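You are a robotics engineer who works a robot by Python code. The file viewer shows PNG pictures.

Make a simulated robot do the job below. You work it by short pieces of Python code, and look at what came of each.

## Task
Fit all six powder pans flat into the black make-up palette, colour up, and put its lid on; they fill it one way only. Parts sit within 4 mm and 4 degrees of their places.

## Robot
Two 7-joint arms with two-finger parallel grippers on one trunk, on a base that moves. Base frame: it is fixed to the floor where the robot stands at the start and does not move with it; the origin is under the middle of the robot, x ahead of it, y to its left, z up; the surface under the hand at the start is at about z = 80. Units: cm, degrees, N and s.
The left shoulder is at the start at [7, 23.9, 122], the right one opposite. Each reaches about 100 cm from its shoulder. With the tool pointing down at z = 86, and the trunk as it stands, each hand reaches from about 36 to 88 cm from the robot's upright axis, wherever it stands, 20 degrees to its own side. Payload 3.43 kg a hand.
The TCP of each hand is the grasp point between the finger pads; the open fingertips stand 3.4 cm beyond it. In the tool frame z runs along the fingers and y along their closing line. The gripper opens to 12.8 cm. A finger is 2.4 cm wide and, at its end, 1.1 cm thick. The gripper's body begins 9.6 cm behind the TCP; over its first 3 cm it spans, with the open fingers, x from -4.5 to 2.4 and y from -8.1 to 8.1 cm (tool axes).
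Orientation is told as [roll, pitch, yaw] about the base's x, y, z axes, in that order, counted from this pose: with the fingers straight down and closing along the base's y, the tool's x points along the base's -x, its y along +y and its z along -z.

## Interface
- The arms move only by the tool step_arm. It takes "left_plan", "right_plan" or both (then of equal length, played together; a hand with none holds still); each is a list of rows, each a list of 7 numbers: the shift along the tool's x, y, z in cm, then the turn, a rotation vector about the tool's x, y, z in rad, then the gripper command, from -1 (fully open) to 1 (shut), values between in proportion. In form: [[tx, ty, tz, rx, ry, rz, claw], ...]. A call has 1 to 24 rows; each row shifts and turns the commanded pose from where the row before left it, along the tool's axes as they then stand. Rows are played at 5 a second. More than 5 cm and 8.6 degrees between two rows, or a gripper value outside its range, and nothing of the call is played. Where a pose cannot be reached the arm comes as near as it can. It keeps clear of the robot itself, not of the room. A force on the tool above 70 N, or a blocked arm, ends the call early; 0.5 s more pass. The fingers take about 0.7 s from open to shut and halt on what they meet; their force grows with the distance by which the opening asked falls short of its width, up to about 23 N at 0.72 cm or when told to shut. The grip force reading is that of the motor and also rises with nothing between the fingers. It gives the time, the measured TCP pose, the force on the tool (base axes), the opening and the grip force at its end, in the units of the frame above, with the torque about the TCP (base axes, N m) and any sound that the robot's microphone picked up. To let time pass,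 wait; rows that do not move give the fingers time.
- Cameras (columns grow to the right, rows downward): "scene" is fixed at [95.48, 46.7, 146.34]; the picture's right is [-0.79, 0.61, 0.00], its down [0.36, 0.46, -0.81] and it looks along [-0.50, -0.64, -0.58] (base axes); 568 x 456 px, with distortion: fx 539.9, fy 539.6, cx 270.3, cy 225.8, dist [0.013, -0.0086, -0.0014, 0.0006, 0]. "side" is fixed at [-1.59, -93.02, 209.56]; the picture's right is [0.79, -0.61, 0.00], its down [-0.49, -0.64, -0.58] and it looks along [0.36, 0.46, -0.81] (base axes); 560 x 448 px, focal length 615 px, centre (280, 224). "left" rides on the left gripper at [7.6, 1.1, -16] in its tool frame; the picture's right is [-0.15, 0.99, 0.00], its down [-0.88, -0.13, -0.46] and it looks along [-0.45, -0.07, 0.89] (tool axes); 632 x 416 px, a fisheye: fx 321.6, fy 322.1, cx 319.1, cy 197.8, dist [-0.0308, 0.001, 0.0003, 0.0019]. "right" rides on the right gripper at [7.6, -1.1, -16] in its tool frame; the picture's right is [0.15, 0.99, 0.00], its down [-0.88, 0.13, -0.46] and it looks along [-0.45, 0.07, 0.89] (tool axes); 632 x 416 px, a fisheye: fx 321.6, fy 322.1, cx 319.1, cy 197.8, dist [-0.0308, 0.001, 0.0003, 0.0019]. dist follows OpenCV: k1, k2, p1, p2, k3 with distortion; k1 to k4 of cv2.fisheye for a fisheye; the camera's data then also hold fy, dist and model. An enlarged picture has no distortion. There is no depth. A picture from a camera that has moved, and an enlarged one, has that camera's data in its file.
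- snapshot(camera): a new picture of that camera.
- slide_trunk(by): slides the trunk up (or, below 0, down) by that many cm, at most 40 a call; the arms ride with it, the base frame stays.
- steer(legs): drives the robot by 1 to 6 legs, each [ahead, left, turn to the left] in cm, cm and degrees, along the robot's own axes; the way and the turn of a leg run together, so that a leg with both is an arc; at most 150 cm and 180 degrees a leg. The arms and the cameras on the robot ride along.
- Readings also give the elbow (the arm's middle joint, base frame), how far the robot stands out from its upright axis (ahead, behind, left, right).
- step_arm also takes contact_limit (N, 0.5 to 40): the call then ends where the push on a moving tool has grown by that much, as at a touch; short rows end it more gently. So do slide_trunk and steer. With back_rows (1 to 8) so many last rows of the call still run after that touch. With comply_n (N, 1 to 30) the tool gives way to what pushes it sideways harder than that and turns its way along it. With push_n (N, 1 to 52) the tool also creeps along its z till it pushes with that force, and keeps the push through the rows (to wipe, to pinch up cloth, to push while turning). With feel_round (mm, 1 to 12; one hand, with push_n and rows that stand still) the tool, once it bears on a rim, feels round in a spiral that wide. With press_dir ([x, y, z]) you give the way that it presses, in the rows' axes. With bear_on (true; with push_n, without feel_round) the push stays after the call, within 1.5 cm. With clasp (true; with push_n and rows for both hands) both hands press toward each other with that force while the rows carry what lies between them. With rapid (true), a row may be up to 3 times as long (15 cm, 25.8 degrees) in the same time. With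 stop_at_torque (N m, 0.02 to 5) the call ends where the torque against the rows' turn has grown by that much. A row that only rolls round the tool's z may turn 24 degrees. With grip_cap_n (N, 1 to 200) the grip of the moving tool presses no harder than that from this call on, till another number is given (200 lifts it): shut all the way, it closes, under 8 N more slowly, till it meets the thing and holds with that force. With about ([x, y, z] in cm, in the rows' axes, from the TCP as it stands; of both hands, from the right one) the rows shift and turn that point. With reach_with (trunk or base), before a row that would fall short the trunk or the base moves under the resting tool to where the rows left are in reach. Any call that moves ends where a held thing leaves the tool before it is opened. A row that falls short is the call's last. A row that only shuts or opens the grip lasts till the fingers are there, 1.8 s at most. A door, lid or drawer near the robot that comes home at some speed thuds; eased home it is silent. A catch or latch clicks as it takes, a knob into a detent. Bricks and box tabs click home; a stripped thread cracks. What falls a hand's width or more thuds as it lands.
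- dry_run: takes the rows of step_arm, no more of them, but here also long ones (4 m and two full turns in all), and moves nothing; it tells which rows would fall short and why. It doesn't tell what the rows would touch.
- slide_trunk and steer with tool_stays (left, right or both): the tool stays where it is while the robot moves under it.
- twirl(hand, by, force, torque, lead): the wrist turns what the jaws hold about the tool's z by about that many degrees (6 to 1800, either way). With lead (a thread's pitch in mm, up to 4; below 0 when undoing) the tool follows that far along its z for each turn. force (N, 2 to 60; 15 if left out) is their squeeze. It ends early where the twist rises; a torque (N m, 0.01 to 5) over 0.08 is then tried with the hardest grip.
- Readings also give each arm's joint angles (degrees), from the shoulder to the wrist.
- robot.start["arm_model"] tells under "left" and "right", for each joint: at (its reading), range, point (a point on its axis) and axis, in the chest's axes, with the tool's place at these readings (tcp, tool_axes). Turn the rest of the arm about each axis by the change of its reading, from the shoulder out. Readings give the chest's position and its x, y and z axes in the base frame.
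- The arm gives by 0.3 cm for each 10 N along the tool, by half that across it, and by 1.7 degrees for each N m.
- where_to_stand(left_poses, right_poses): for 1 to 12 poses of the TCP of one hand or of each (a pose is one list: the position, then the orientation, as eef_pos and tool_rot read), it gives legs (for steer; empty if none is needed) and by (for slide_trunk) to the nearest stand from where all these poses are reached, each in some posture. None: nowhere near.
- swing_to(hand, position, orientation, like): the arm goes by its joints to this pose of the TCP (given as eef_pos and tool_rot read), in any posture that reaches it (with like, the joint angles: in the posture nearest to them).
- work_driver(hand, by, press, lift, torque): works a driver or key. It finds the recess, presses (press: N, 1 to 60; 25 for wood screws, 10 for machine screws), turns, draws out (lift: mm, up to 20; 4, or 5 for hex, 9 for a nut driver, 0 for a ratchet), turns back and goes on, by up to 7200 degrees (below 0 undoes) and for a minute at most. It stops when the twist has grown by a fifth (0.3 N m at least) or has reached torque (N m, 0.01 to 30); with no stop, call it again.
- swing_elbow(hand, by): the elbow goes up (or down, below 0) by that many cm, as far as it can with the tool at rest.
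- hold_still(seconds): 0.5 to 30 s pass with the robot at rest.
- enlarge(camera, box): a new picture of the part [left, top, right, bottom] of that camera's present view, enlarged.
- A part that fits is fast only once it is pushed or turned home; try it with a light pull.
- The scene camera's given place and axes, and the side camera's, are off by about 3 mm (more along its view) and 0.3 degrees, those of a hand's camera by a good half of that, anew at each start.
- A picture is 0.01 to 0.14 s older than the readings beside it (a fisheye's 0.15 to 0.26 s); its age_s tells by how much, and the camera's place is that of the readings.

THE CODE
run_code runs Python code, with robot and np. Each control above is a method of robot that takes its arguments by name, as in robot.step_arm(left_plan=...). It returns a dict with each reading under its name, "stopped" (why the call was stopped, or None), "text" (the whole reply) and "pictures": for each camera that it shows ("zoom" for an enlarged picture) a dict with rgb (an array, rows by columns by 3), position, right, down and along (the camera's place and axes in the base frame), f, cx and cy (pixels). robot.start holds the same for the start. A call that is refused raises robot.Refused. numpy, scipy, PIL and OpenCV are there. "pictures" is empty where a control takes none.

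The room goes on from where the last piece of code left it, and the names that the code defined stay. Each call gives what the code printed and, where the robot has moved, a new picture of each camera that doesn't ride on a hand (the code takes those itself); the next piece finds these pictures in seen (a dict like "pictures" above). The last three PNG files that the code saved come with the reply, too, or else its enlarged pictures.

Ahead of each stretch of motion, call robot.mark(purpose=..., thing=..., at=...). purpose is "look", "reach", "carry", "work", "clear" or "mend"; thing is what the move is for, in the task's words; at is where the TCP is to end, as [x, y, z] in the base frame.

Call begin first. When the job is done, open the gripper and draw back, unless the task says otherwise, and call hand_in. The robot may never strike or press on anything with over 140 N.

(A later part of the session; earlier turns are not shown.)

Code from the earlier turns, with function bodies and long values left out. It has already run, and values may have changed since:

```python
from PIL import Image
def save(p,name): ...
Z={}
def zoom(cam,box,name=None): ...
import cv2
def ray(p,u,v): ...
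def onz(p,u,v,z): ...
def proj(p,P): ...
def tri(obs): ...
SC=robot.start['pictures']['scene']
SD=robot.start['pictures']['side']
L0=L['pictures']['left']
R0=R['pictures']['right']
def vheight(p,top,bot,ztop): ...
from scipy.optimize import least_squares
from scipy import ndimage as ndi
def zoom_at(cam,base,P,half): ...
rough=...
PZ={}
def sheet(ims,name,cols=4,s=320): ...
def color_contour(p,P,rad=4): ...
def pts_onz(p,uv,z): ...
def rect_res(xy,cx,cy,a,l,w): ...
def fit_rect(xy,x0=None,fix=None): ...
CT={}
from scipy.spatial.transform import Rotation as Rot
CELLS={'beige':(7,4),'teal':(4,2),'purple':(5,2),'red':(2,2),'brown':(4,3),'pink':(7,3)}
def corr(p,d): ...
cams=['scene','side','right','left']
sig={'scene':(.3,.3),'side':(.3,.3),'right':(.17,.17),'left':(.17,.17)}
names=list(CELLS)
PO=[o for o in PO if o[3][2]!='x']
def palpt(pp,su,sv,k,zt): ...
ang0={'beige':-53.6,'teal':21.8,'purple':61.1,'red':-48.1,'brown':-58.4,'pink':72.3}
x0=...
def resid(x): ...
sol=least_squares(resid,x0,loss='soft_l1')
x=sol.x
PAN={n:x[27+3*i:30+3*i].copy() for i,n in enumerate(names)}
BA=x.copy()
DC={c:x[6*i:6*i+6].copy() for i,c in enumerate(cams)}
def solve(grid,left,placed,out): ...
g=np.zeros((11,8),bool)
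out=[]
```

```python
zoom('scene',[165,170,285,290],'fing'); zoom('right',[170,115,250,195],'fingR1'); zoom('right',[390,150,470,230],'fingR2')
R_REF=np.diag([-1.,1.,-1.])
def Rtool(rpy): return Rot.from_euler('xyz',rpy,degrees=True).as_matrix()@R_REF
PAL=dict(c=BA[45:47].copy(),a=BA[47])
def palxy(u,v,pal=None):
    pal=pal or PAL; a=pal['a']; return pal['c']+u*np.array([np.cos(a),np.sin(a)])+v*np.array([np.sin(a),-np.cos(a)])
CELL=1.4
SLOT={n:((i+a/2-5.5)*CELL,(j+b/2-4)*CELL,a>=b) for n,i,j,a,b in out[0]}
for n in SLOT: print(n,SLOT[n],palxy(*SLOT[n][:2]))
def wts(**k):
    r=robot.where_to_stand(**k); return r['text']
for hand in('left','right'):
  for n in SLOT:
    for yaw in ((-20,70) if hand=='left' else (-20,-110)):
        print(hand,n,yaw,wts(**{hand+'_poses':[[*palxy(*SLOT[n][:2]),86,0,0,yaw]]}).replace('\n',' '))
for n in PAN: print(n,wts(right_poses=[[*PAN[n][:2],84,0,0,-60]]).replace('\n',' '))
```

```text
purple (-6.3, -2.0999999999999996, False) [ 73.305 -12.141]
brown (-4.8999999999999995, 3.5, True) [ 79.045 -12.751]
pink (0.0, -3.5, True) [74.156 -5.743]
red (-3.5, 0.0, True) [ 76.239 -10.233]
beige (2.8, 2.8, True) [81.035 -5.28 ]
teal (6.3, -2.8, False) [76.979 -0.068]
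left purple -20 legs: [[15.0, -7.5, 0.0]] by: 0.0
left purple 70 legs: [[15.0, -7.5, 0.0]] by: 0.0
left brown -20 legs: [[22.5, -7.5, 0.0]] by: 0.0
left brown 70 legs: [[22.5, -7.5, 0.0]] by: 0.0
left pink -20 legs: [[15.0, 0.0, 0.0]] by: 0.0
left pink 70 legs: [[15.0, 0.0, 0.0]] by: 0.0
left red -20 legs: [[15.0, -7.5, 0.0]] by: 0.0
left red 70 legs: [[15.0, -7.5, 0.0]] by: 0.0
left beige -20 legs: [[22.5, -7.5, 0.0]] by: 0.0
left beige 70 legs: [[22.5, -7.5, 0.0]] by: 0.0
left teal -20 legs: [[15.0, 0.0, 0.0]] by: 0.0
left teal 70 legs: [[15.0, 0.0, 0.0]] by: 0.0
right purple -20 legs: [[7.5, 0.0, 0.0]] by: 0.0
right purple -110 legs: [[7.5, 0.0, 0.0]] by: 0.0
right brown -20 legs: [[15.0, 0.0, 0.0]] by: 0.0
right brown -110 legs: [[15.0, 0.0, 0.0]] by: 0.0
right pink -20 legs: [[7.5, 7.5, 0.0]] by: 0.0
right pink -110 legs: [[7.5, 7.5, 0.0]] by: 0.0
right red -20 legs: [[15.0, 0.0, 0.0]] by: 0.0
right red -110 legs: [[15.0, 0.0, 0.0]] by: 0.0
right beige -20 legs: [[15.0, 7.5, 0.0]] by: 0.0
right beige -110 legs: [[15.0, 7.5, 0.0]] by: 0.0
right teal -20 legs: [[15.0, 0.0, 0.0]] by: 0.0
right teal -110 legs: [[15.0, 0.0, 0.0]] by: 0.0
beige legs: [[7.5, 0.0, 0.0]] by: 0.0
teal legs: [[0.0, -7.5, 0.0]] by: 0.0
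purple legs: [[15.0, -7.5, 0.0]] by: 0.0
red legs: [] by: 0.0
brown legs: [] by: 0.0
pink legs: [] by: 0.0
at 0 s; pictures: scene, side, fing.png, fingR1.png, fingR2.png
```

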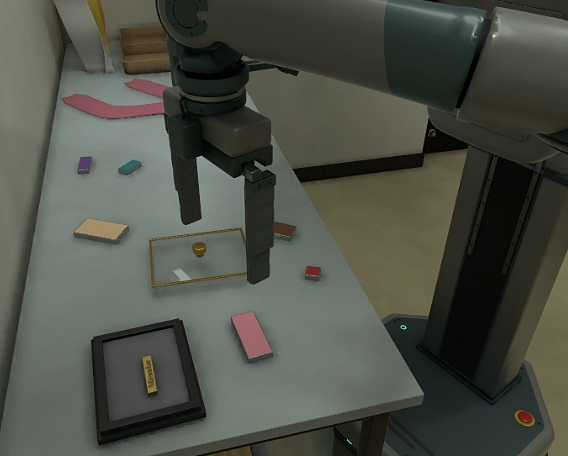

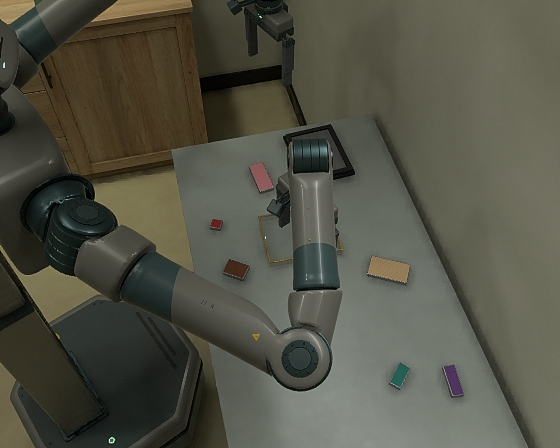

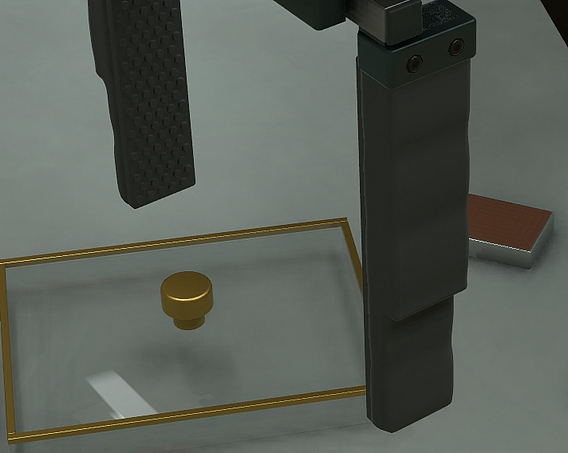

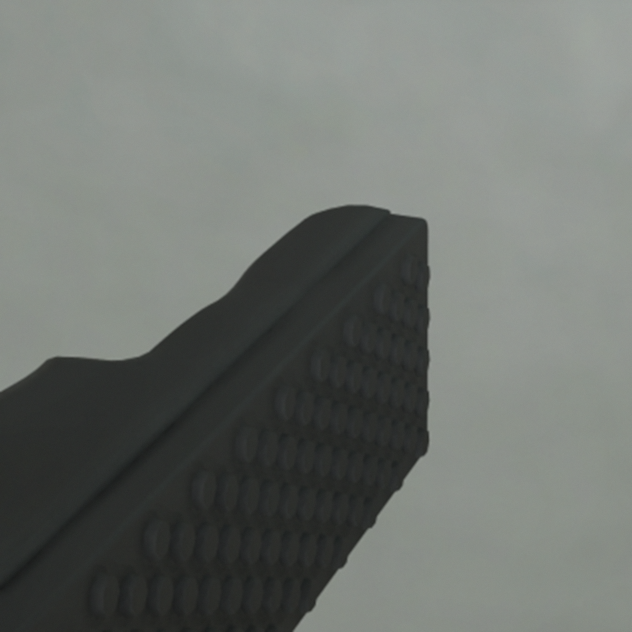

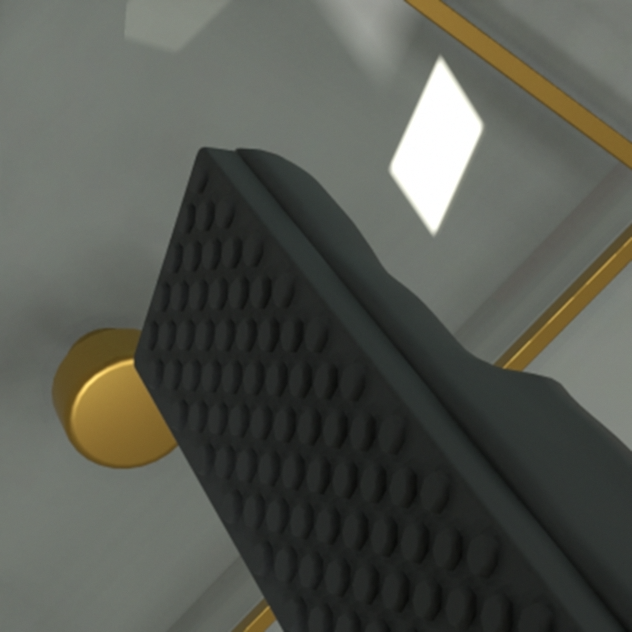

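```python
zoom('scene',[300,230,568,456],'a'); zoom('side',[0,200,280,448],'b'); zoom('right',[400,0,632,200],'c')
for z in (20,25,30):
    print(z,[onz(SD,u,v,z)[:2] for u,v in [(98,296),(183,307),(203,375),(192,447),(18,385)]])
    print(z,[onz(SC,u,v,z)[:2] for u,v in [(385,318),(420,314),(530,370),(552,440),(400,440)]])
```

```text
20 [array([11.883, 29.585]), array([33.223,  7.828]), array([ 25.187, -17.06 ]), array([ 10.088, -34.101]), array([-23.61 ,  16.022])]
20 [array([-10.536, -29.496]), array([-20.939, -23.753]), array([-28.179,  10.797]), array([-11.809,  26.733]), array([19.187,  2.836])]
25 [array([11.527, 26.351]), array([32.304,  5.168]), array([ 24.48 , -19.063]), array([  9.78 , -35.655]), array([-23.029,  13.145])]
25 [array([ -6.341, -26.481]), array([-16.331, -20.964]), array([-23.285,  12.218]), array([-7.563, 27.523]), array([22.206,  4.572])]
30 [array([11.172, 23.117]), array([31.386,  2.508]), array([ 23.774, -21.067]), array([  9.472, -37.209]), array([-22.449,  10.269])]
30 [array([ -2.145, -23.465]), array([-11.724, -18.176]), array([-18.391,  13.639]), array([-3.317, 28.313]), array([25.226,  6.308])]
at 0 s; pictures: a.png, b.png, c.png
```

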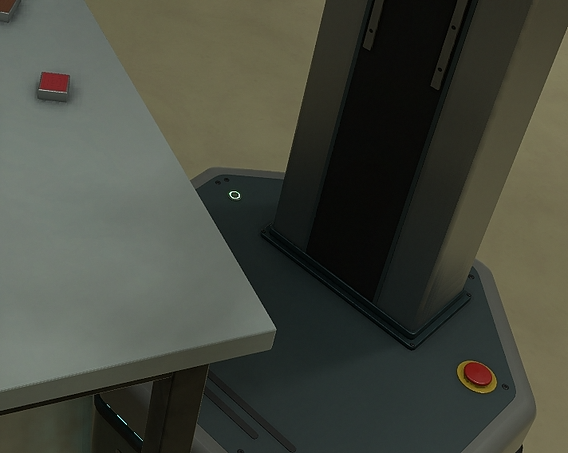

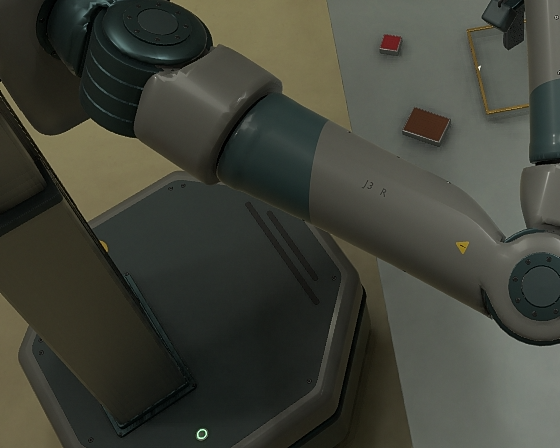

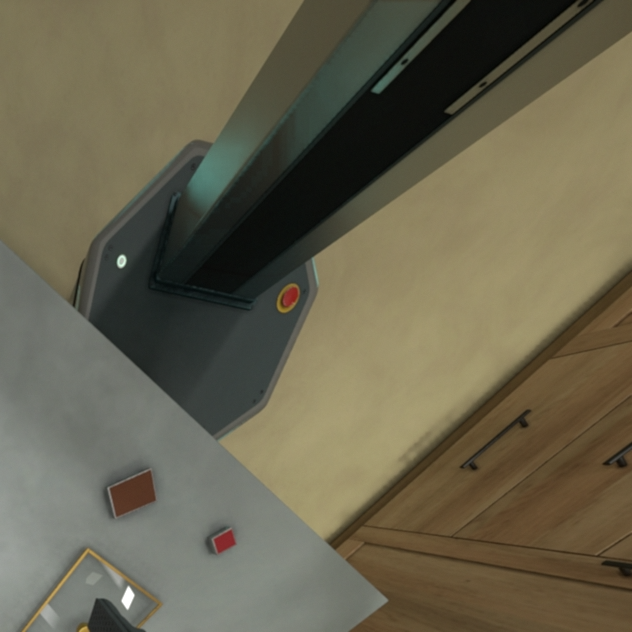

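```python
def ortho(p,c,a,z,size,ppc=60,grid=None):
    """top view of plane z about c; picture's right = direction a, down = a-90deg"""
    W=int(size[0]*ppc); H=int(size[1]*ppc)
    uu,vv=np.meshgrid((np.arange(W)-W/2+.5)/ppc,(np.arange(H)-H/2+.5)/ppc)
    eu=np.array([np.cos(a),np.sin(a)]); ev=np.array([np.sin(a),-np.cos(a)])
    xy=np.array(c)[:2]+uu.reshape(-1,1)*eu+vv.reshape(-1,1)*ev
    q=proj(p,np.c_[xy,np.full(len(xy),z)]).astype(np.float32)
    return cv2.remap(p['rgb'],q[:,0].reshape(H,W),q[:,1].reshape(H,W),cv2.INTER_CUBIC)
p=corr(PZ['brown']['right'],DC['right'])
o=ortho(p,PAN['brown'][:2],PAN['brown'][2],BA[24],(7,6),100); Image.fromarray(o).save('a.png')
g=o.astype(float)
print('u',[(round((i-349.5)/100,2),int(g[250:350,i,1].mean())) for i in list(range(66,96,2))+list(range(604,634,2))])
print('v',[(round((i-299.5)/100,2),int(g[i,300:400,1].mean())) for i in list(range(86,116,2))+list(range(484,514,2))])
zoom('right',[315,100,490,275],'Rlid'); zoom('side',[250,195,355,280],'Dlid')
print([ (u,v,onz(SC,u,v,74)) for u,v in [(361,420),(374,420),(388,417)]])
```

```text
u [(-2.83, 96), (-2.81, 96), (-2.79, 96), (-2.77, 94), (-2.75, 93), (-2.73, 91), (-2.71, 89), (-2.69, 94), (-2.67, 122), (-2.65, 154), (-2.63, 162), (-2.62, 135), (-2.6, 83), (-2.58, 50), (-2.56, 48), (2.54, 52), (2.56, 49), (2.58, 62), (2.6, 110), (2.62, 155), (2.65, 167), (2.67, 165), (2.69, 159), (2.71, 145), (2.73, 131), (2.75, 113), (2.77, 93), (2.79, 83), (2.81, 80), (2.83, 80)]
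v [(-2.13, 90), (-2.12, 88), (-2.1, 86), (-2.08, 86), (-2.06, 85), (-2.04, 85), (-2.02, 85), (-2.0, 94), (-1.98, 122), (-1.96, 152), (-1.94, 161), (-1.92, 137), (-1.9, 90), (-1.88, 54), (-1.85, 49), (1.84, 48), (1.86, 46), (1.89, 57), (1.91, 106), (1.93, 155), (1.95, 171), (1.97, 169), (1.99, 152), (2.0, 116), (2.02, 91), (2.04, 86), (2.06, 84), (2.08, 83), (2.1, 79), (2.12, 76)]
[(361, 420, array([53.921, 15.673, 74.   ])), (374, 420, array([52.347, 16.887, 74.   ])), (388, 417, array([50.254, 17.835, 74.   ]))]
at 0 s; pictures: a.png, Rlid.png, Dlid.png
```

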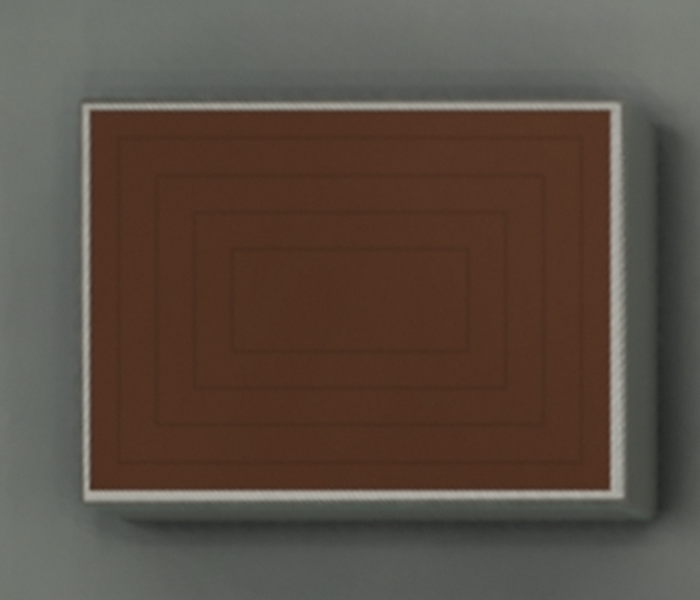

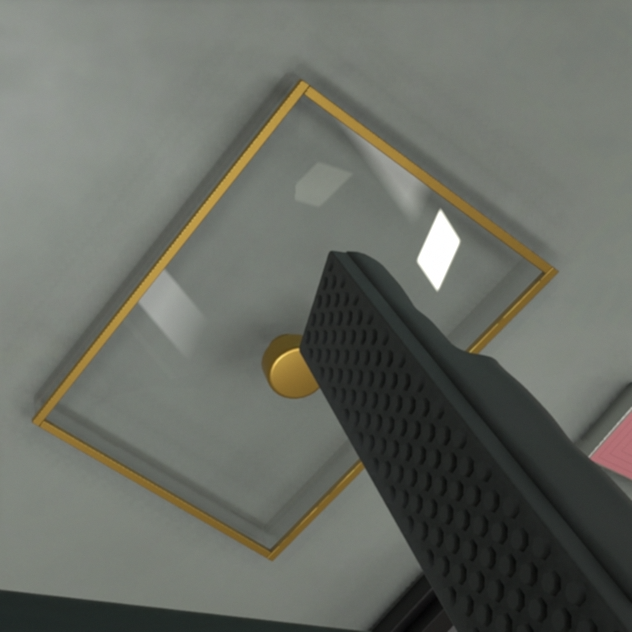

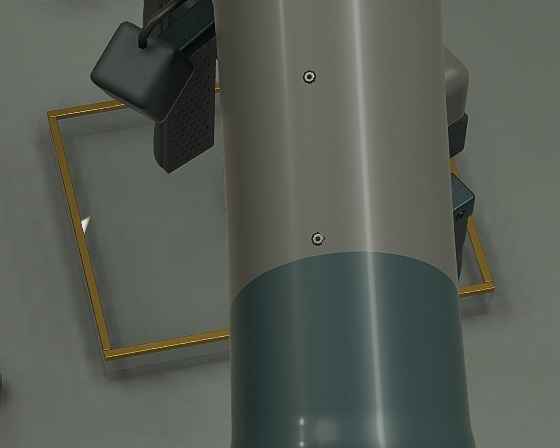

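```python
cz=lambda n,c: corr(Z[n],DC[c])
A1=tri([(cz('Rlid','right'),32,422),(cz('Slid','scene'),39,156),(cz('Dlid','side'),494,289)])
A2=tri([(cz('Rlid','right'),301,79),(cz('Slid','scene'),444,107),(cz('Dlid','side'),105,357)])
A3=tri([(cz('Rlid','right'),558,271),(cz('Dlid','side'),47,112),(cz('Llid','left'),510,227)])
A4=tri([(cz('Rlid','right'),272,560),(cz('Slid','scene'),52,364),(cz('Llid','left'),498,571)])
K=tri([(cz('Rlid','right'),295,373),(cz('Slid','scene'),258,185),(cz('Llid','left'),339,372)])
print(A1,A2,A3,A4,K,sep='\n')
Pq=np.array([A1[0],A2[0],A3[0],A4[0]]); print(Pq.mean(0),np.linalg.norm(Pq-np.roll(Pq,1,0),axis=1),np.degrees(np.arctan2(*(Pq[0]-Pq[1]+Pq[3]-Pq[2])[1::-1])))
print('knob cap',vheight(cz('Slid','scene'),(259,202),(260,225),K[0][2]), 'dia',np.linalg.norm(onz(cz('Slid','scene'),228,190,K[0][2])-onz(cz('Slid','scene'),289,186,K[0][2])))
print('lid h',vheight(cz('Slid','scene'),(52,364),(63,402),Pq[:,2].mean()))
AM=robot.start['arm_model']
def fk(hand,q):
    m=AM[hand]; T=np.eye(4); pts=[]
    for i in range(7):
        ax=np.array(m['axis'][i]); ax/=np.linalg.norm(ax); p=np.array(m['point'][i])
        pts.append(T[:3,:3]@p+T[:3,3])
        Rm=Rot.from_rotvec(ax*np.radians(q[i]-m['at'][i])).as_matrix()
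        M=np.eye(4); M[:3,:3]=Rm; M[:3,3]=p-Rm@p; T=T@M
    return T[:3,:3]@np.array(m['tcp'])+T[:3,3], T[:3,:3]@np.array(m['tool_axes']).T, np.array(pts)
def ik(hand,pos,yaw,stand,q0,ch=121.8,w=0.002):
    Rb=Rot.from_euler('z',stand[2],degrees=True).as_matrix(); o=np.array([stand[0],stand[1],ch])+Rb@[0.75,-0.4,0]
    pt=Rb.T@(np.array(pos)-o); Rt=Rb.T@Rtool([0,0,yaw]); rg=np.array(AM[hand]['range'])
    def f(q):
        p,Rm,_=fk(hand,q); return np.r_[p-pt,30*Rot.from_matrix(Rm@Rt.T).as_rotvec(),w*(q-q0)[:6]]
    r=least_squares(f,np.clip(q0,rg[:,0]+3,rg[:,1]-3),bounds=(rg[:,0]+2,rg[:,1]-2))
    el=Rb@fk(hand,r.x)[2][3]+o
    return r.x,np.linalg.norm(r.fun[:6]),el
np.set_printoptions(precision=1)
for stand in [(17,-9,0)]:
  for hand,lst in [('right',[('purple',PAN['purple'][:2],84.1,-28.9),('purple2',PAN['purple'][:2],84.1,-118.9),('p',palxy(*SLOT['purple'][:2]),86,-110),('beige',PAN['beige'][:2],84.1,-53.6),('p',palxy(*SLOT['beige'][:2]),86,-110),('teal',PAN['teal'][:2],84.1,-68),('p',palxy(*SLOT['teal'][:2]),86,-110),('lid',Pq.mean(0)[:2],86,-22),('lid',Pq.mean(0)[:2],86,-112),('p',PAL['c'],88,-110)]),
                 ('left',[('brown',PAN['brown'][:2],84.1,31.5),('p',palxy(*SLOT['brown'][:2]),86,-20),('pink',PAN['pink'][:2],84.1,72),('p',palxy(*SLOT['pink'][:2]),86,70),('red',PAN['red'][:2],84.1,42),('p',palxy(*SLOT['red'][:2]),86,70)])]:
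    for n,xy,z,yaw in lst:
        q,e,el=ik(hand,[*xy,z],yaw,stand,np.array(AM[hand]['at'])); print(hand,n,yaw,q,round(e,2),el)
np.set_printoptions(precision=2)
```

```text
(array([ 61.594, -35.871,  82.386]), [0.03, 0.01, 0.03])
(array([ 44.783, -27.861,  82.382]), [0.04, 0.02, 0.04])
(array([ 51.03 , -14.717,  82.212]), [0.01, 0.03, 0.04])
(array([ 67.774, -22.793,  82.338]), [0.03, 0.04, 0.07])
(array([ 56.25 , -25.389,  84.547]), [0.11, 0.04, 0.13])
[ 56.295 -25.31   82.329] [14.464 18.622 14.553 18.59 ] -25.613484925658653
knob cap (array([ 56.817, -24.397,  84.547]), np.float64(1.25)) dia 2.6155758961805478
lid h (array([ 67.755, -22.868,  82.329]), np.float64(2.12))
right purple -28.9 [  40.1   89.2  -62.2   95.5  -92.7   68.3 -144.5] 0.0 [ 27.6 -76.  120.3]
right purple2 -118.9 [ 40.1  89.2 -62.2  95.5 -92.7  68.3 -54.5] 0.0 [ 27.6 -76.  120.3]
right p -110 [  60.2   17.1  -68.6   99.7 -116.7  105.     3.6] 0.0 [ 61.2 -42.9 102.3]
right beige -53.6 [  43.1   59.8  -52.2  115.1 -111.4   94.9  -79.6] 0.0 [ 42.  -68.9 106. ]
right p -110 [  65.6    5.3  -69.9   76.3 -117.9   99.9   -5.8] 0.0 [ 63.9 -34.1 105.3]
right teal -68 [ 44.1  98.4 -75.1 117.9 -99.4  60.3 -89.2] 0.0 [ 22.6 -76.  124.8]
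right p -110 [  65.     0.9  -72.    79.  -118.2  100.8    1.4] 0.0 [ 63.6 -30.8 104.8]
right lid -22 [  47.9   37.9  -64.7  136.9 -115.1  110.3  -70.9] 0.0 [ 51.7 -57.2  99.2]
right lid -112 [  47.9   37.9  -64.7  136.9 -115.1  110.3   19.1] 0.0 [ 51.7 -57.2  99.2]
right p -110 [  64.9    9.3  -69.2   87.3 -116.   103.8    0.3] 0.0 [ 63.6 -37.1 105. ]
left brown 31.5 [  76.7  -18.  -108.9  122.7 -108.4   84.7   -4.9] 0.0 [ 62.8  -1.5 111.8]
left p -20 [  82.5    8.8  -98.4   81.5  -95.8   79.7 -126.3] 0.0 [ 66.7  18.1 116. ]
left pink 72 [  79.1   24.1 -102.7  123.7 -107.7   81.6   -6. ] 0.0 [ 63.8  29.3 113.6]
left p 70 [ 82.4  19.9 -98.9  98.5 -98.7  79.9 -30. ] 0.0 [ 65.2  26.2 116. ]
left red 42 [  74.8    3.4 -110.   140.9 -115.4   89.     2.3] 0.0 [ 65.4  14.2 109.7]
left p 70 [ 82.5  13.3 -98.7  90.3 -97.3  79.8 -31.9] 0.0 [ 66.3  21.5 115.9]
at 0 s; pictures: none, as the robot has not moved
```

```python
LID=dict(c=Pq.mean(0)[:2].copy(),a=np.radians(-25.6))
robot.mark(purpose='reach',thing='powder pans and palette',at=[83.2,-3.6,111.5])
st=robot.steer(legs=[[14,-8,0]])
print(st['text'])
L1=robot.snapshot(camera='left')['pictures']['left']; R1=robot.snapshot(camera='right')['pictures']['right']
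save(L1,'a.png'); save(R1,'b.png')
```

```text
clock: 1.9
left_eef_pos: [82.76, -4.02, 111.49]
left_tool_rot: [0.2, 0.2, 0.0]
left_wrist_force: [-0.4, 0.8, -0.7]
left_ft_torque: [0.02, 0.0, 0.01]
left_grip_width: 12.81
left_finger_force: 0.1
left_joint angles: [101.7, 13.9, -89.0, 71.3, -80.4, 97.2, -121.8]
left_elbow: [62.24, 22.71, 130.47]
right_eef_pos: [59.52, -47.47, 105.49]
right_tool_rot: [0.2, 0.1, 0.0]
right_wrist_force: [0.2, 0.0, 0.6]
right_ft_torque: [-0.01, -0.02, 0.03]
right_grip_width: 12.8
right_finger_force: 0.0
right_joint angles: [62.2, 65.7, -41.3, 124.9, -86.1, 115.1, -124.7]
right_elbow: [38.87, -70.24, 114.99]
trunk travel left (down, up): [-70.0, 24.0]
robot x, y, heading: [13.53, -8.31, -0.0]
stands out: [74.8, 29.9, 38.0, 70.8]
chest position: [14.19, -8.5, 121.9]
chest axes: [[1.0, -0.0002, -0.005], [0.0002, 1.0, 0.0022], [0.005, -0.0022, 1.0]]
at 2 s; pictures: scene, side, a.png, b.png
```

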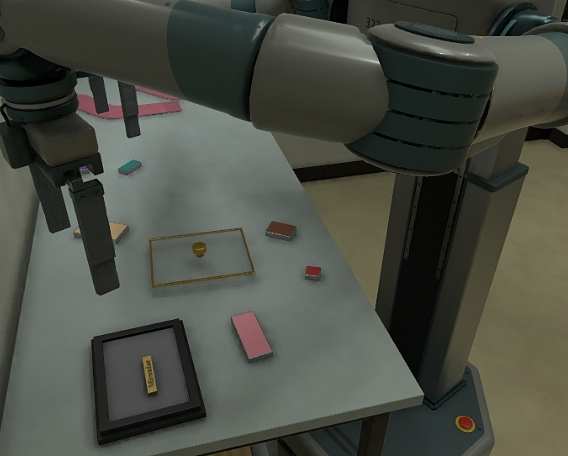

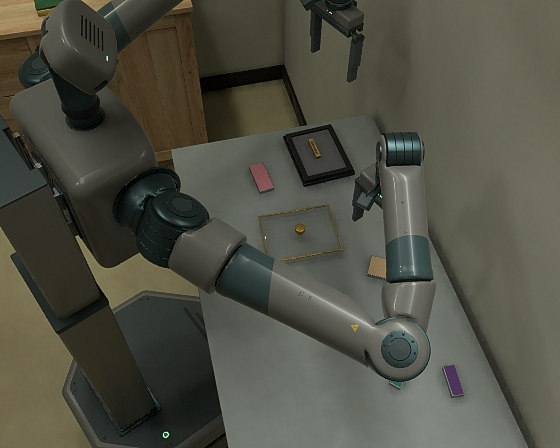

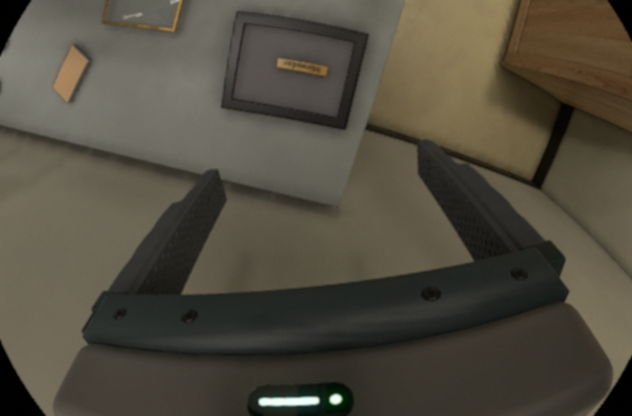

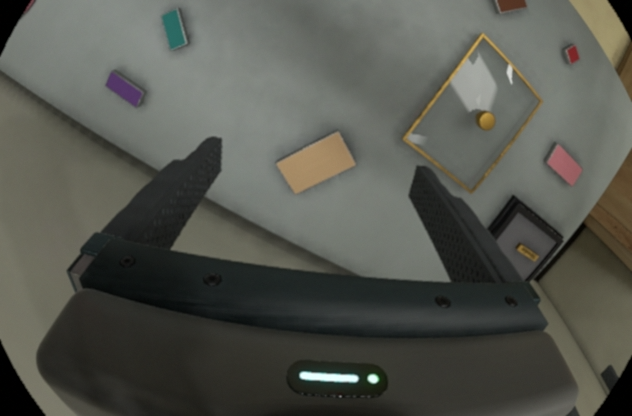

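```python
for n,c,b in [('L1pal','left',[215,0,375,140]),('Dpal','side',[275,115,365,195])]:
    p=zoom(c,b,n)
OBS=[]   # (cam, view id, pan name, picture, contour)
for (n,c),uv in CT.items():
    if (n,c)!=('pink','right'): OBS.append((c,c+'0',n,PZ[n][c],uv))
def add_obs(cam,base,vid,n,half,P=None):
    P=[*PAN[n][:2],81.3] if P is None else P
    p=zoom_at(cam,base,P,half); uv=color_contour(p,P); OBS.append((cam,vid,n,p,uv))
    q,e=fit_rect(pts_onz(p,uv,P[2])[:,:2]); print(cam,n,q[:2],round(np.degrees(q[2]),2),q[3:],round(e,3)); return p
for n,h in [('beige',50),('teal',30),('purple',32),('red',30),('pink',32)]: add_obs('right',R1,'right1',n,h)
add_obs('left',L1,'left1','beige',38); add_obs('scene',SC,'scene0','brown',30)
def Cmat(p): return np.c_[p['right'],p['down'],p['along']]
def corr(p,d):
    """correction in the camera's own axes"""
    q=dict(p); C=Cmat(p); U,_,Vt=np.linalg.svd(C); C=U@Vt; C2=C@Rot.from_rotvec(d[3:6]).as_matrix()
    q['position']=np.array(p['position'])+C@d[:3]; q['right'],q['down'],q['along']=C2.T
    return q
```

```text
right beige [ 67.41 -46.59] -53.61 [9.3  5.16] 0.001
right teal [ 50.89 -67.68] 21.97 [5.16 2.38] 0.001
right purple [ 59.24 -75.47] 61.17 [6.54 2.38] 0.001
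right red [41.78 -9.9 ] -48.2 [2.4  2.39] 0.001
right pink [60.17 -4.29] 72.32 [9.34 3.8 ] 0.001
left beige [ 67.42 -46.93] -53.59 [9.51 5.31] 0.002
scene brown [ 38.7 -23.1] -58.52 [5.18 3.76] 0.002
at 2 s; pictures: L1pal.png, Dpal.png
```

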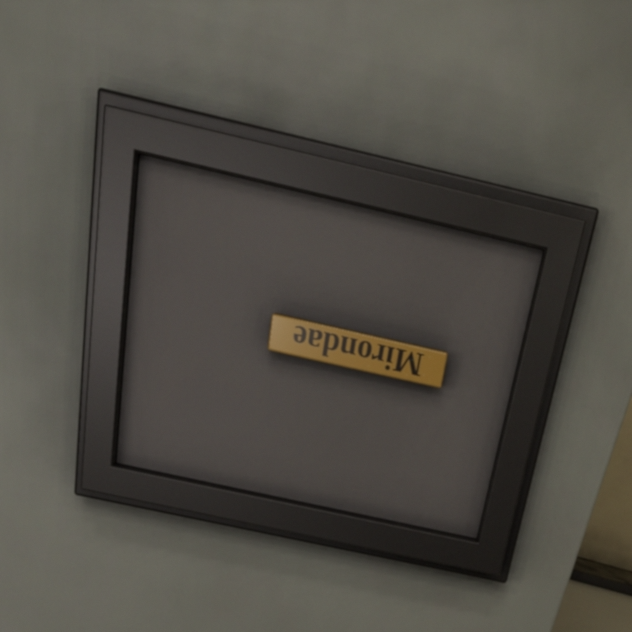

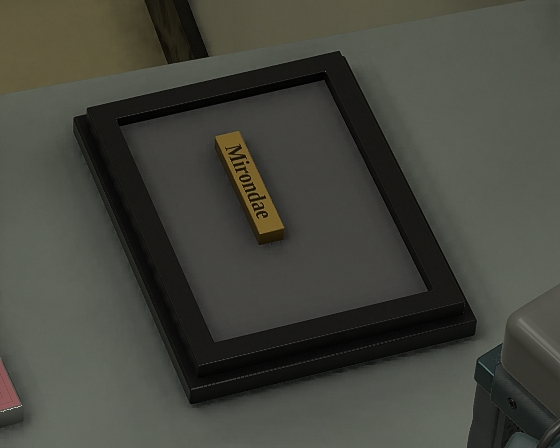

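```python
PK='iL,iW,ext,hb,hw,hf,hn,nu,nv,nL,nW'.split(',')
def pal_segs(pose,dim,campos,kinds='fbn'):
    """pose: cx,cy,a,ztable. returns list of (id, A, B, inward unit vector)"""
    cx,cy,a,z0=pose; iL,iW,ext,hb,hw,hf,hn,nu,nv,nL,nW=dim
    eu=np.array([np.cos(a),np.sin(a),0]); ev=np.array([np.sin(a),-np.cos(a),0]); ez=np.array([0,0,1.]); c=np.array([cx,cy,z0]); S={}
    for k,(n,t,hn_,ht,bn,bt) in enumerate([(eu,ev,iL/2,iW/2,nL/2,nW/2),(-eu,ev,iL/2,iW/2,nL/2,nW/2),(ev,eu,iW/2,iL/2,nW/2,nL/2),(-ev,eu,iW/2,iL/2,nW/2,nL/2)]):
        d=(campos-c)@n
        if 'f' in kinds:
            m=c+n*hn_+ez*(hf if d<hn_ else hw); S['f',k]=(m-t*(ht-0.9),m+t*(ht-0.9),-n)
        if 'b' in kinds and d<hn_+ext and (hn_+ext-d)/(campos[2]-z0)<0.35:
            m=c+n*(hn_+ext-0.02)+ez*(hb-0.02); S['b',k]=(m-t*(ht+ext-0.5),m+t*(ht+ext-0.5),-n)
        if 'n' in kinds:
            cb=c+nu*eu+nv*ev; 
            if (campos-cb)@n<bn: m=cb+n*(bn-0.01)+ez*(hn-0.01); S['n',k]=(m-t*(bt-0.25),m+t*(bt-0.25),-n)
            else: m=cb+n*bn+ez*hf; S['m',k]=(m-t*(bt-0.25),m+t*(bt-0.25),-n)
    return S
def find_edges(p,segs,rad_cm=0.25,step=0.4,mask=None):
    im=cv2.GaussianBlur(p['rgb'].astype(np.float32),(0,0),0.7); H,W=im.shape[:2]
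    gray=im.mean(2); gold=(im[...,0]-im[...,2]); out={}
    for key,(A,B,inw) in segs.items():
        ch={'f':gray,'b':-gray,'n':gold,'m':np.log(np.maximum(im[...,0],1)+8)*60-np.log(np.maximum(im[...,2],1)+8)*60}[key[0]]
        N=max(3,int(np.linalg.norm(B-A)/step)); pts=[]
        for s in np.linspace(0,1,N):
            P=A+(B-A)*s
            if mask is not None and not mask(P,p): continue
            q,q2,q3=proj(p,[P,P+(B-A)/np.linalg.norm(B-A)*0.1,P+inw*0.1])
            t=q2-q; sc=np.linalg.norm(t)*10; t/=np.linalg.norm(t); n=np.array([-t[1],t[0]]); n*=np.sign(n@(q3-q))
            r=max(3,rad_cm*sc); ds=np.arange(-r,r+.01,0.25); ts=np.linspace(-0.15,0.15,7)*sc
            X=q[0]+ds[:,None]*n[0]+ts[None]*t[0]; Y=q[1]+ds[:,None]*n[1]+ts[None]*t[1]
            if X.min()<1 or Y.min()<1 or X.max()>W-2 or Y.max()>H-2: continue
            pr=ndi.map_coordinates(ch,[Y,X],order=1).mean(1); g=ndi.gaussian_filter1d(pr,3,order=1,mode='nearest')
            i=int(np.argmax(g))
            if i<3 or i>len(g)-4 or g[i]<0.5: continue
            off=0.5*(g[i-1]-g[i+1])/(g[i-1]-2*g[i]+g[i+1]+1e-9)
            pts.append(q+n*(ds[i]+off*0.25))
        if pts: out[key]=np.array(pts)
    return out
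def edge_res(p,segs,found):
    r=[]
    for key,pts in found.items():
        if key not in segs: r.append(np.zeros(len(pts))); continue
        A,B,inw=segs[key]; o=np.array(p['position']); nrm=np.cross(A-o,B-o); nrm/=np.linalg.norm(nrm); nrm*=np.sign(nrm@inw)
        d=np.outer((pts[:,0]-p['cx'])/p['f'],p['right'])+np.outer((pts[:,1]-p['cy'])/p['f'],p['down'])+p['along']; d/=np.linalg.norm(d,axis=1)[:,None]
        r.append(d@nrm*np.linalg.norm((A+B)/2-o))
    return np.concatenate(r) if r else np.zeros(0)
POBS=[('left','left0',Z['Lpal']),('left','left0',Z['Lpal_a']),('left','left0',Z['Lpal_b']),('left','left0',Z['Lpal_c']),('left','left1',Z['L1pal']),('side','side0',Z['Dpal']),('scene','scene0',Z['Spal']),('scene','scene0',Z['Spal_a']),('scene','scene0',Z['Spal_b']),('scene','scene0',Z['Spal_c'])]
DIM=np.array([15.45,11.28,1.69,1.24,2.26,1.62,2.5,1.4,-0.7,6.89,1.3])
def fit_pal(p,pose,dim=None,mask=None,kinds='fbn',rads=(0.7,0.3,0.12),free=(0,1,2,3)):
    dim=DIM if dim is None else dim; pose=np.array(pose,float); free=list(free)
    for rad in rads:
        F=find_edges(p,pal_segs(pose,dim,p['position'],kinds),rad,mask=mask)
        def f(y):
            q=pose.copy(); q[free]=y; return edge_res(p,pal_segs(q,dim,p['position'],kinds),F)
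        r=least_squares(f,pose[free],loss='cauchy',f_scale=max(rad/6,0.015)); pose[free]=r.x
    return pose,F,r.fun
def draw(p,segs,F=None):
    im=p['rgb'].copy()
    for key,(A,B,_) in segs.items():
        a,b=proj(p,[A,B]); cv2.line(im,tuple((a*16).astype(int)),tuple((b*16).astype(int)),(0,255,0),1,cv2.LINE_AA,4)
    for pts in (F or {}).values():
        for q in pts: cv2.circle(im,tuple((q*16).astype(int)),24,(255,0,0),-1,cv2.LINE_AA,4)
    return im
PF=[]; ims=[]; last={}
for c,vid,p in [POBS[i] for i in (0,4,5,6)]:
    pose,F,r=fit_pal(p,[*PAL['c'],PAL['a'],80.2]); last[vid]=pose
    print(vid,pose[:2],np.degrees(pose[2]),pose[3],np.median(np.abs(r))); ims.append(draw(p,pal_segs(pose,DIM,p['position']),F))
sheet(ims,'a.png',2,632)
```

```text
left0 [77.43 -6.89] 69.95069252896096 81.02971829027902 0.018699953534774095
left1 [77.69 -7.15] 69.8922263338706 80.68236475123744 0.007859295618408705
side0 [77.42 -7.19] 69.83663644523308 80.7589003590425 0.006014189069540654
scene0 [78.04 -6.56] 69.97607125228974 80.30737619390703 0.009655786464012878
at 2 s; pictures: a.png
```

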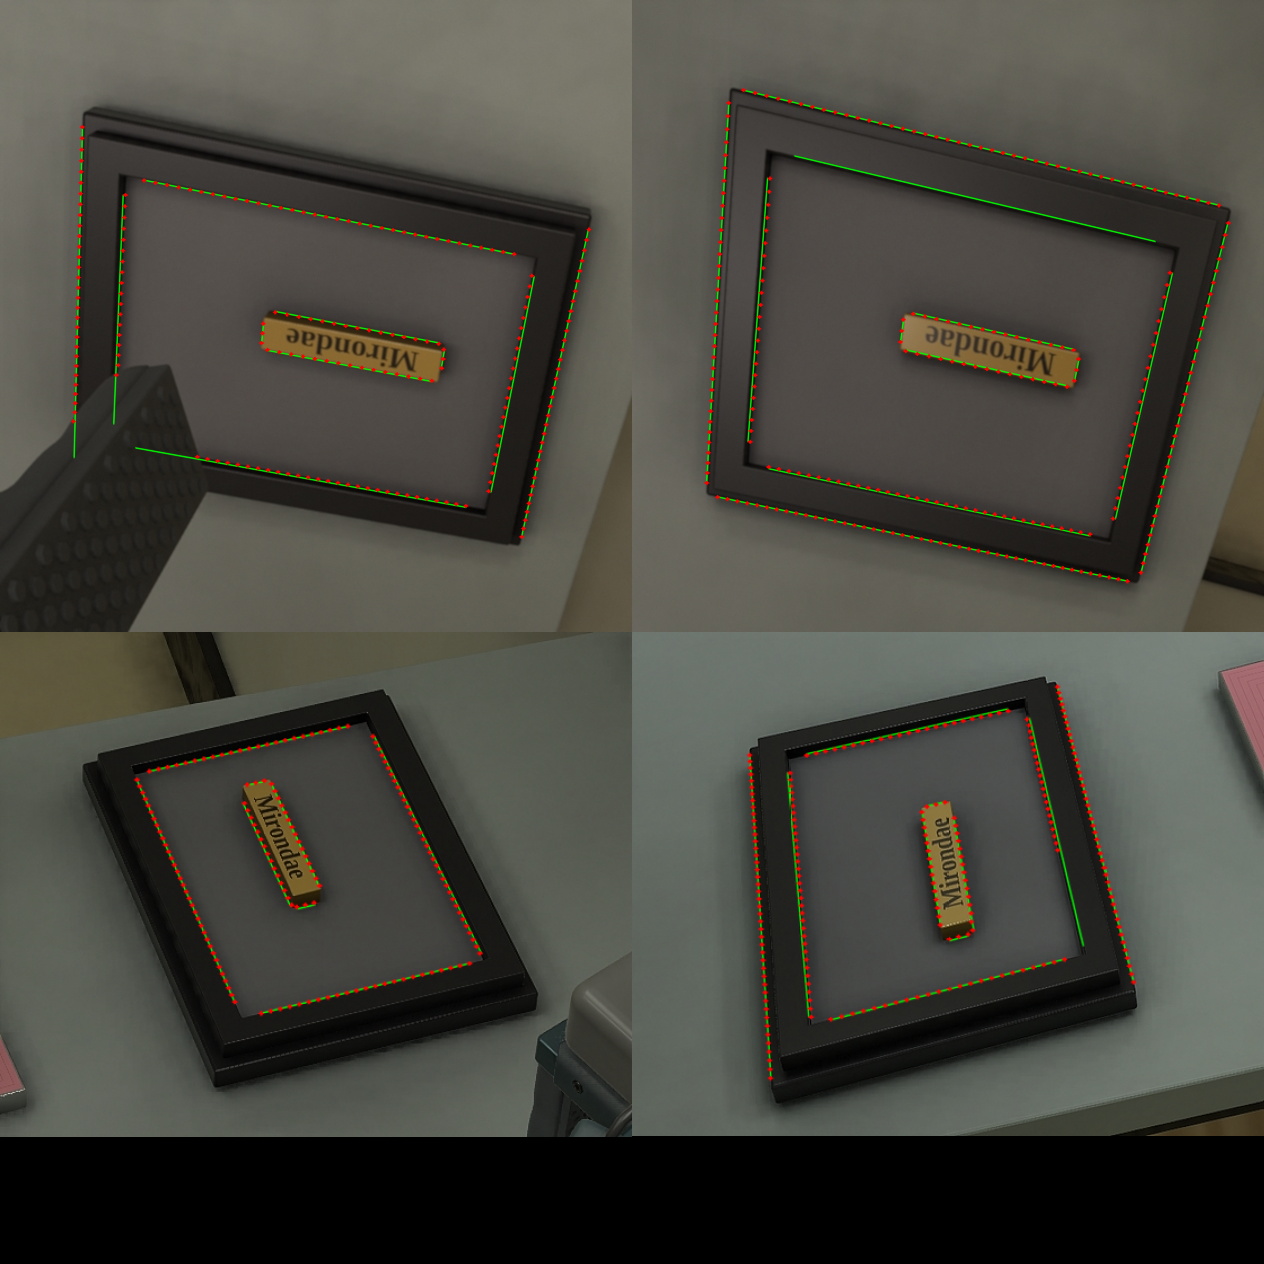

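```python
PK='iL,iW,ext,hb,hw,hf,hn,nu,nv,nL,nW,fi'.split(',')
def pal_segs(pose,dim,campos,kinds='fbn'):
    cx,cy,a,z0=pose; iL,iW,ext,hb,hw,hf,hn,nu,nv,nL,nW,fi=dim
    eu=np.array([np.cos(a),np.sin(a),0]); ev=np.array([np.sin(a),-np.cos(a),0]); ez=np.array([0,0,1.]); c=np.array([cx,cy,z0]); S={}
    for k,(n,t,hn_,ht,bn,bt) in enumerate([(eu,ev,iL/2,iW/2,nL/2,nW/2),(-eu,ev,iL/2,iW/2,nL/2,nW/2),(ev,eu,iW/2,iL/2,nW/2,nL/2),(-ev,eu,iW/2,iL/2,nW/2,nL/2)]):
        d=(campos-c)@n
        if 'f' in kinds:
            sl=(d-hn_)/(campos[2]-z0-hw)
            if sl<0.0: m=c+n*(hn_-fi)+ez*hf; S['f',k]=(m-t*(ht-0.9),m+t*(ht-0.9),-n)
            elif sl>0.2: m=c+n*hn_+ez*hw; S['ft',k]=(m-t*(ht-0.9),m+t*(ht-0.9),-n)
        if 'b' in kinds and d<hn_+ext and (hn_+ext-d)/(campos[2]-z0)<0.35:
            m=c+n*(hn_+ext-0.02)+ez*(hb-0.02); S['b',k]=(m-t*(ht+ext-0.5),m+t*(ht+ext-0.5),-n)
        if 'n' in kinds:
            cb=c+nu*eu+nv*ev; 
            if (campos-cb)@n<bn: m=cb+n*(bn-0.01)+ez*(hn-0.01); S['n',k]=(m-t*(bt-0.25),m+t*(bt-0.25),-n)
            else: m=cb+n*bn+ez*hf; S['m',k]=(m-t*(bt-0.25),m+t*(bt-0.25),-n)
    return S
def find_edges(p,segs,rad_cm=0.25,step=0.4,mask=None):
    im=cv2.GaussianBlur(p['rgb'].astype(np.float32),(0,0),0.7); H,W=im.shape[:2]
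    gray=im.mean(2); gold=(im[...,0]-im[...,2]); lg=60*(np.log(np.maximum(im[...,0],1)+8)-np.log(np.maximum(im[...,2],1)+8)); out={}
    for key,(A,B,inw) in segs.items():
        ch={'f':gray,'ft':gray,'b':-gray,'n':gold,'m':lg,'g':gold}[key[0]]
        N=max(3,int(np.linalg.norm(B-A)/step)); pts=[]
        for s in np.linspace(0,1,N):
            P=A+(B-A)*s
            if mask is not None and not mask(P,p): continue
            q,q2,q3=proj(p,[P,P+(B-A)/np.linalg.norm(B-A)*0.1,P+inw*0.1])
            t=q2-q; sc=np.linalg.norm(t)*10; t/=np.linalg.norm(t); n=np.array([-t[1],t[0]]); n*=np.sign(n@(q3-q))
            r=max(4,rad_cm*sc); ds=np.arange(-r,r+.01,0.25); ts=np.linspace(-0.15,0.15,7)*sc
            X=q[0]+ds[:,None]*n[0]+ts[None]*t[0]; Y=q[1]+ds[:,None]*n[1]+ts[None]*t[1]
            if X.min()<1 or Y.min()<1 or X.max()>W-2 or Y.max()>H-2: continue
            pr=ndi.map_coordinates(ch,[Y,X],order=1).mean(1); g=ndi.gaussian_filter1d(pr,3,order=1,mode='nearest')
            i=int(np.argmax(g))
            if i<3 or i>len(g)-4 or g[i]<0.4: continue
            off=0.5*(g[i-1]-g[i+1])/(g[i-1]-2*g[i]+g[i+1]+1e-9)
            pts.append(q+n*(ds[i]+off*0.25))
        if pts: out[key]=np.array(pts)
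    return out
DIM=np.array([15.48,11.28,1.68,1.24,2.26,1.62,2.5,1.4,-0.7,6.89,1.3,0.07])
PF=[]
for c,vid,p in POBS:
    F=find_edges(p,pal_segs(last[vid],DIM,p['position']),0.2); PF.append((c,vid,p,F))
def bundle(OBS,PF,PAN,PALp,DIM,D0=None,pose_sig=(0.07,0.1),verbose=True,freedim=True):
    vids=sorted({o[1] for o in OBS if o[0] in('left','right')}|{o[1] for o in PF if o[0] in('left','right')})
    nm=list(PAN); nv=len(vids)
    x0=np.r_[np.zeros(24) if D0 is None else np.ravel([D0[c] for c in cams]),np.zeros(6*nv),PALp,DIM,1.4,0.39,np.ravel([PAN[n] for n in nm])]
    sg={'scene':[.3,.3,.5,.3,.3,.3],'side':[.3,.3,.6,.3,.3,.3],'left':[.17,.17,.3,.17,.17,.17],'right':[.17,.17,.3,.17,.17,.17]}
    k0=24+6*nv; U=np.r_[1,1,1,[180/np.pi]*3]
    sub=[(c,vid,n,p,uv[::max(1,len(uv)//24)]) for c,vid,n,p,uv in OBS]
    def res(x):
        D={c:x[6*i:6*i+6] for i,c in enumerate(cams)}; V={v:x[24+6*i:30+6*i] for i,v in enumerate(vids)}
        pose=x[k0:k0+4]; dim=x[k0+4:k0+16]; cell,ins=x[k0+16:k0+18]; r=[]
        for c in cams: r.append(D[c]*U/sg[c])
        for v in vids: r.append(V[v]*U/np.repeat(pose_sig,3))
        r.append((dim-DIM)/(0.15 if freedim else 0.001))
        for c,vid,n,p,uv in sub:
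            q=x[k0+18+3*nm.index(n):][:3]; xy=pts_onz(corr(p,D[c]+V.get(vid,0)),uv,pose[3]+1.2)[:,:2]
            r.append(rect_res(xy,*q,CELLS[n][0]*cell-ins,CELLS[n][1]*cell-ins)/0.04)
        for c,vid,p,F in PF:
            pc=corr(p,D[c]+V.get(vid,0)); r.append(edge_res(pc,pal_segs(pose,dim,pc['position']),F)/0.08)
        return np.concatenate(r)
    s=least_squares(res,x0,loss='soft_l1',max_nfev=25); x=s.x
    cov=np.sqrt(np.diag(np.linalg.inv(s.jac.T@s.jac)))
    D={c:x[6*i:6*i+6] for i,c in enumerate(cams)}; V={v:x[24+6*i:30+6*i] for i,v in enumerate(vids)}
    if verbose:
        for i,c in enumerate(cams): print(c,D[c]*U,'+-',cov[6*i:6*i+6]*U)
        for v in vids: print(v,V[v]*U)
        print('pal',x[k0:k0+2],np.degrees(x[k0+2]),'ztable',x[k0+3],cov[k0+3],'cell',x[k0+16:k0+18].round(4).tolist())
        print(dict(zip(PK,x[k0+4:k0+16].round(3).tolist()))); print('rms',np.sqrt((s.fun[k0+12:]**2).mean()))
    P2={n:x[k0+18+3*i:][:3].copy() for i,n in enumerate(nm)}
    if verbose: print({n:(v[:2].round(2).tolist(),round(float(np.degrees(v[2])),2)) for n,v in P2.items()})
    return D,V,x[k0:k0+4].copy(),x[k0+4:k0+16].copy(),P2
import time; t=time.time()
DC,VV,PALp,DIM2,PAN=bundle(OBS,PF,PAN,np.r_[PAL['c'],PAL['a'],80.2],DIM); print(time.time()-t)
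```

```text
scene [-0.12  0.01 -0.43  0.32  0.19 -0.11] +- [0.19 0.21 0.28 0.02 0.08 0.06]
side [ 0.19 -0.07 -0.38 -0.1  -0.06  0.04] +- [0.23 0.18 0.43 0.05 0.07 0.08]
right [-0.05 -0.05 -0.22 -0.12 -0.03  0.07] +- [0.14 0.14 0.24 0.08 0.09 0.1 ]
left [ 0.09 -0.08  0.22  0.01  0.01  0.01] +- [0.16 0.14 0.24 0.11 0.09 0.1 ]
left0 [-0.05 -0.    0.37 -0.01 -0.02 -0.  ]
left1 [ 0.09 -0.01 -0.11  0.01  0.02  0.01]
right0 [-0.08  0.04  0.1  -0.02  0.05  0.05]
right1 [ 0.05 -0.05 -0.25 -0.02 -0.07 -0.02]
pal [77.71 -6.97] 69.8751330199661 ztable 79.99936607942061 0.22671743950587364 cell [1.4075, 0.392]
{'iL': 15.487, 'iW': 11.284, 'ext': 1.775, 'hb': 1.263, 'hw': 2.324, 'hf': 1.835, 'hn': 2.614, 'nu': 1.406, 'nv': -0.701, 'nL': 6.942, 'nW': 1.321, 'fi': 0.068}
rms 0.17738574119169406
{'beige': ([67.41, -46.65], -53.66), 'teal': ([50.65, -67.99], 21.83), 'purple': ([59.09, -75.89], 61.11), 'red': ([41.54, -9.55], -48.24), 'brown': ([37.75, -23.86], -58.53), 'pink': ([60.14, -3.85], 72.25)}
20.440730810165405
at 2 s; pictures: none, as the robot has not moved
```

```python
def tool_pose(st,hand): return np.array(st[hand+'_eef_pos'],float),Rtool(st[hand+'_tool_rot'])
MOUNT={}
for hand,p in(('left',L1),('right',R1)):
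    t,Rm=tool_pose(st,hand); C=Cmat(p); U_,_,Vt=np.linalg.svd(Rm.T@C)
    MOUNT[hand]=(Rm.T@(p['position']-t),U_@Vt); print(hand,MOUNT[hand])
def in_tool(p,hand,d=None):
    q=dict(p); q['position']=MOUNT[hand][0].copy(); q['right'],q['down'],q['along']=MOUNT[hand][1].T
    return q if d is None else corr(q,d)
FZ={}; ims=[]
for hand,base in(('right',R1),('left',L1)):
    for s in(-1,1):
        p=zoom_at(hand,in_tool(base,hand),[0,s*6.5,3.2],28); FZ[hand,s,12.8]=p; q=in_tool(p,hand); im=p['rgb'].copy()
        pts=proj(q,[[1.2,s*6.4,3.4],[-1.2,s*6.4,3.4],[1.2,s*6.4,0],[-1.2,s*6.4,0],[1.2,s*7.5,3.4]]); print(hand,s,pts[:2].ravel(),p['f'])
        for a,b in[(0,1),(0,2),(1,3),(0,4)]: cv2.line(im,tuple((pts[a]*16).astype(int)),tuple((pts[b]*16).astype(int)),(0,255,0),1,cv2.LINE_AA,4)
        ims.append(np.clip((im/255.)**0.6*255,0,255).astype(np.uint8))
sheet(ims,'a.png',2,632)
```

```text
left (array([  7.54,   1.01, -15.91]), array([[-0.15, -0.88, -0.45],
       [ 0.99, -0.13, -0.07],
       [ 0.  , -0.45,  0.89]]))
right (array([  7.47,  -1.1 , -16.03]), array([[ 0.15, -0.88, -0.45],
       [ 0.99,  0.13,  0.07],
       [-0.  , -0.45,  0.89]]))
right -1 [349.85 181.77 347.98 445.61] 2357.6
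right 1 [328.51 188.88 253.29 431.73] 2357.6
left -1 [305.76 182.89 380.59 426.23] 2357.6
left 1 [283.9  185.09 284.7  449.46] 2357.6
at 2 s; pictures: a.png
```

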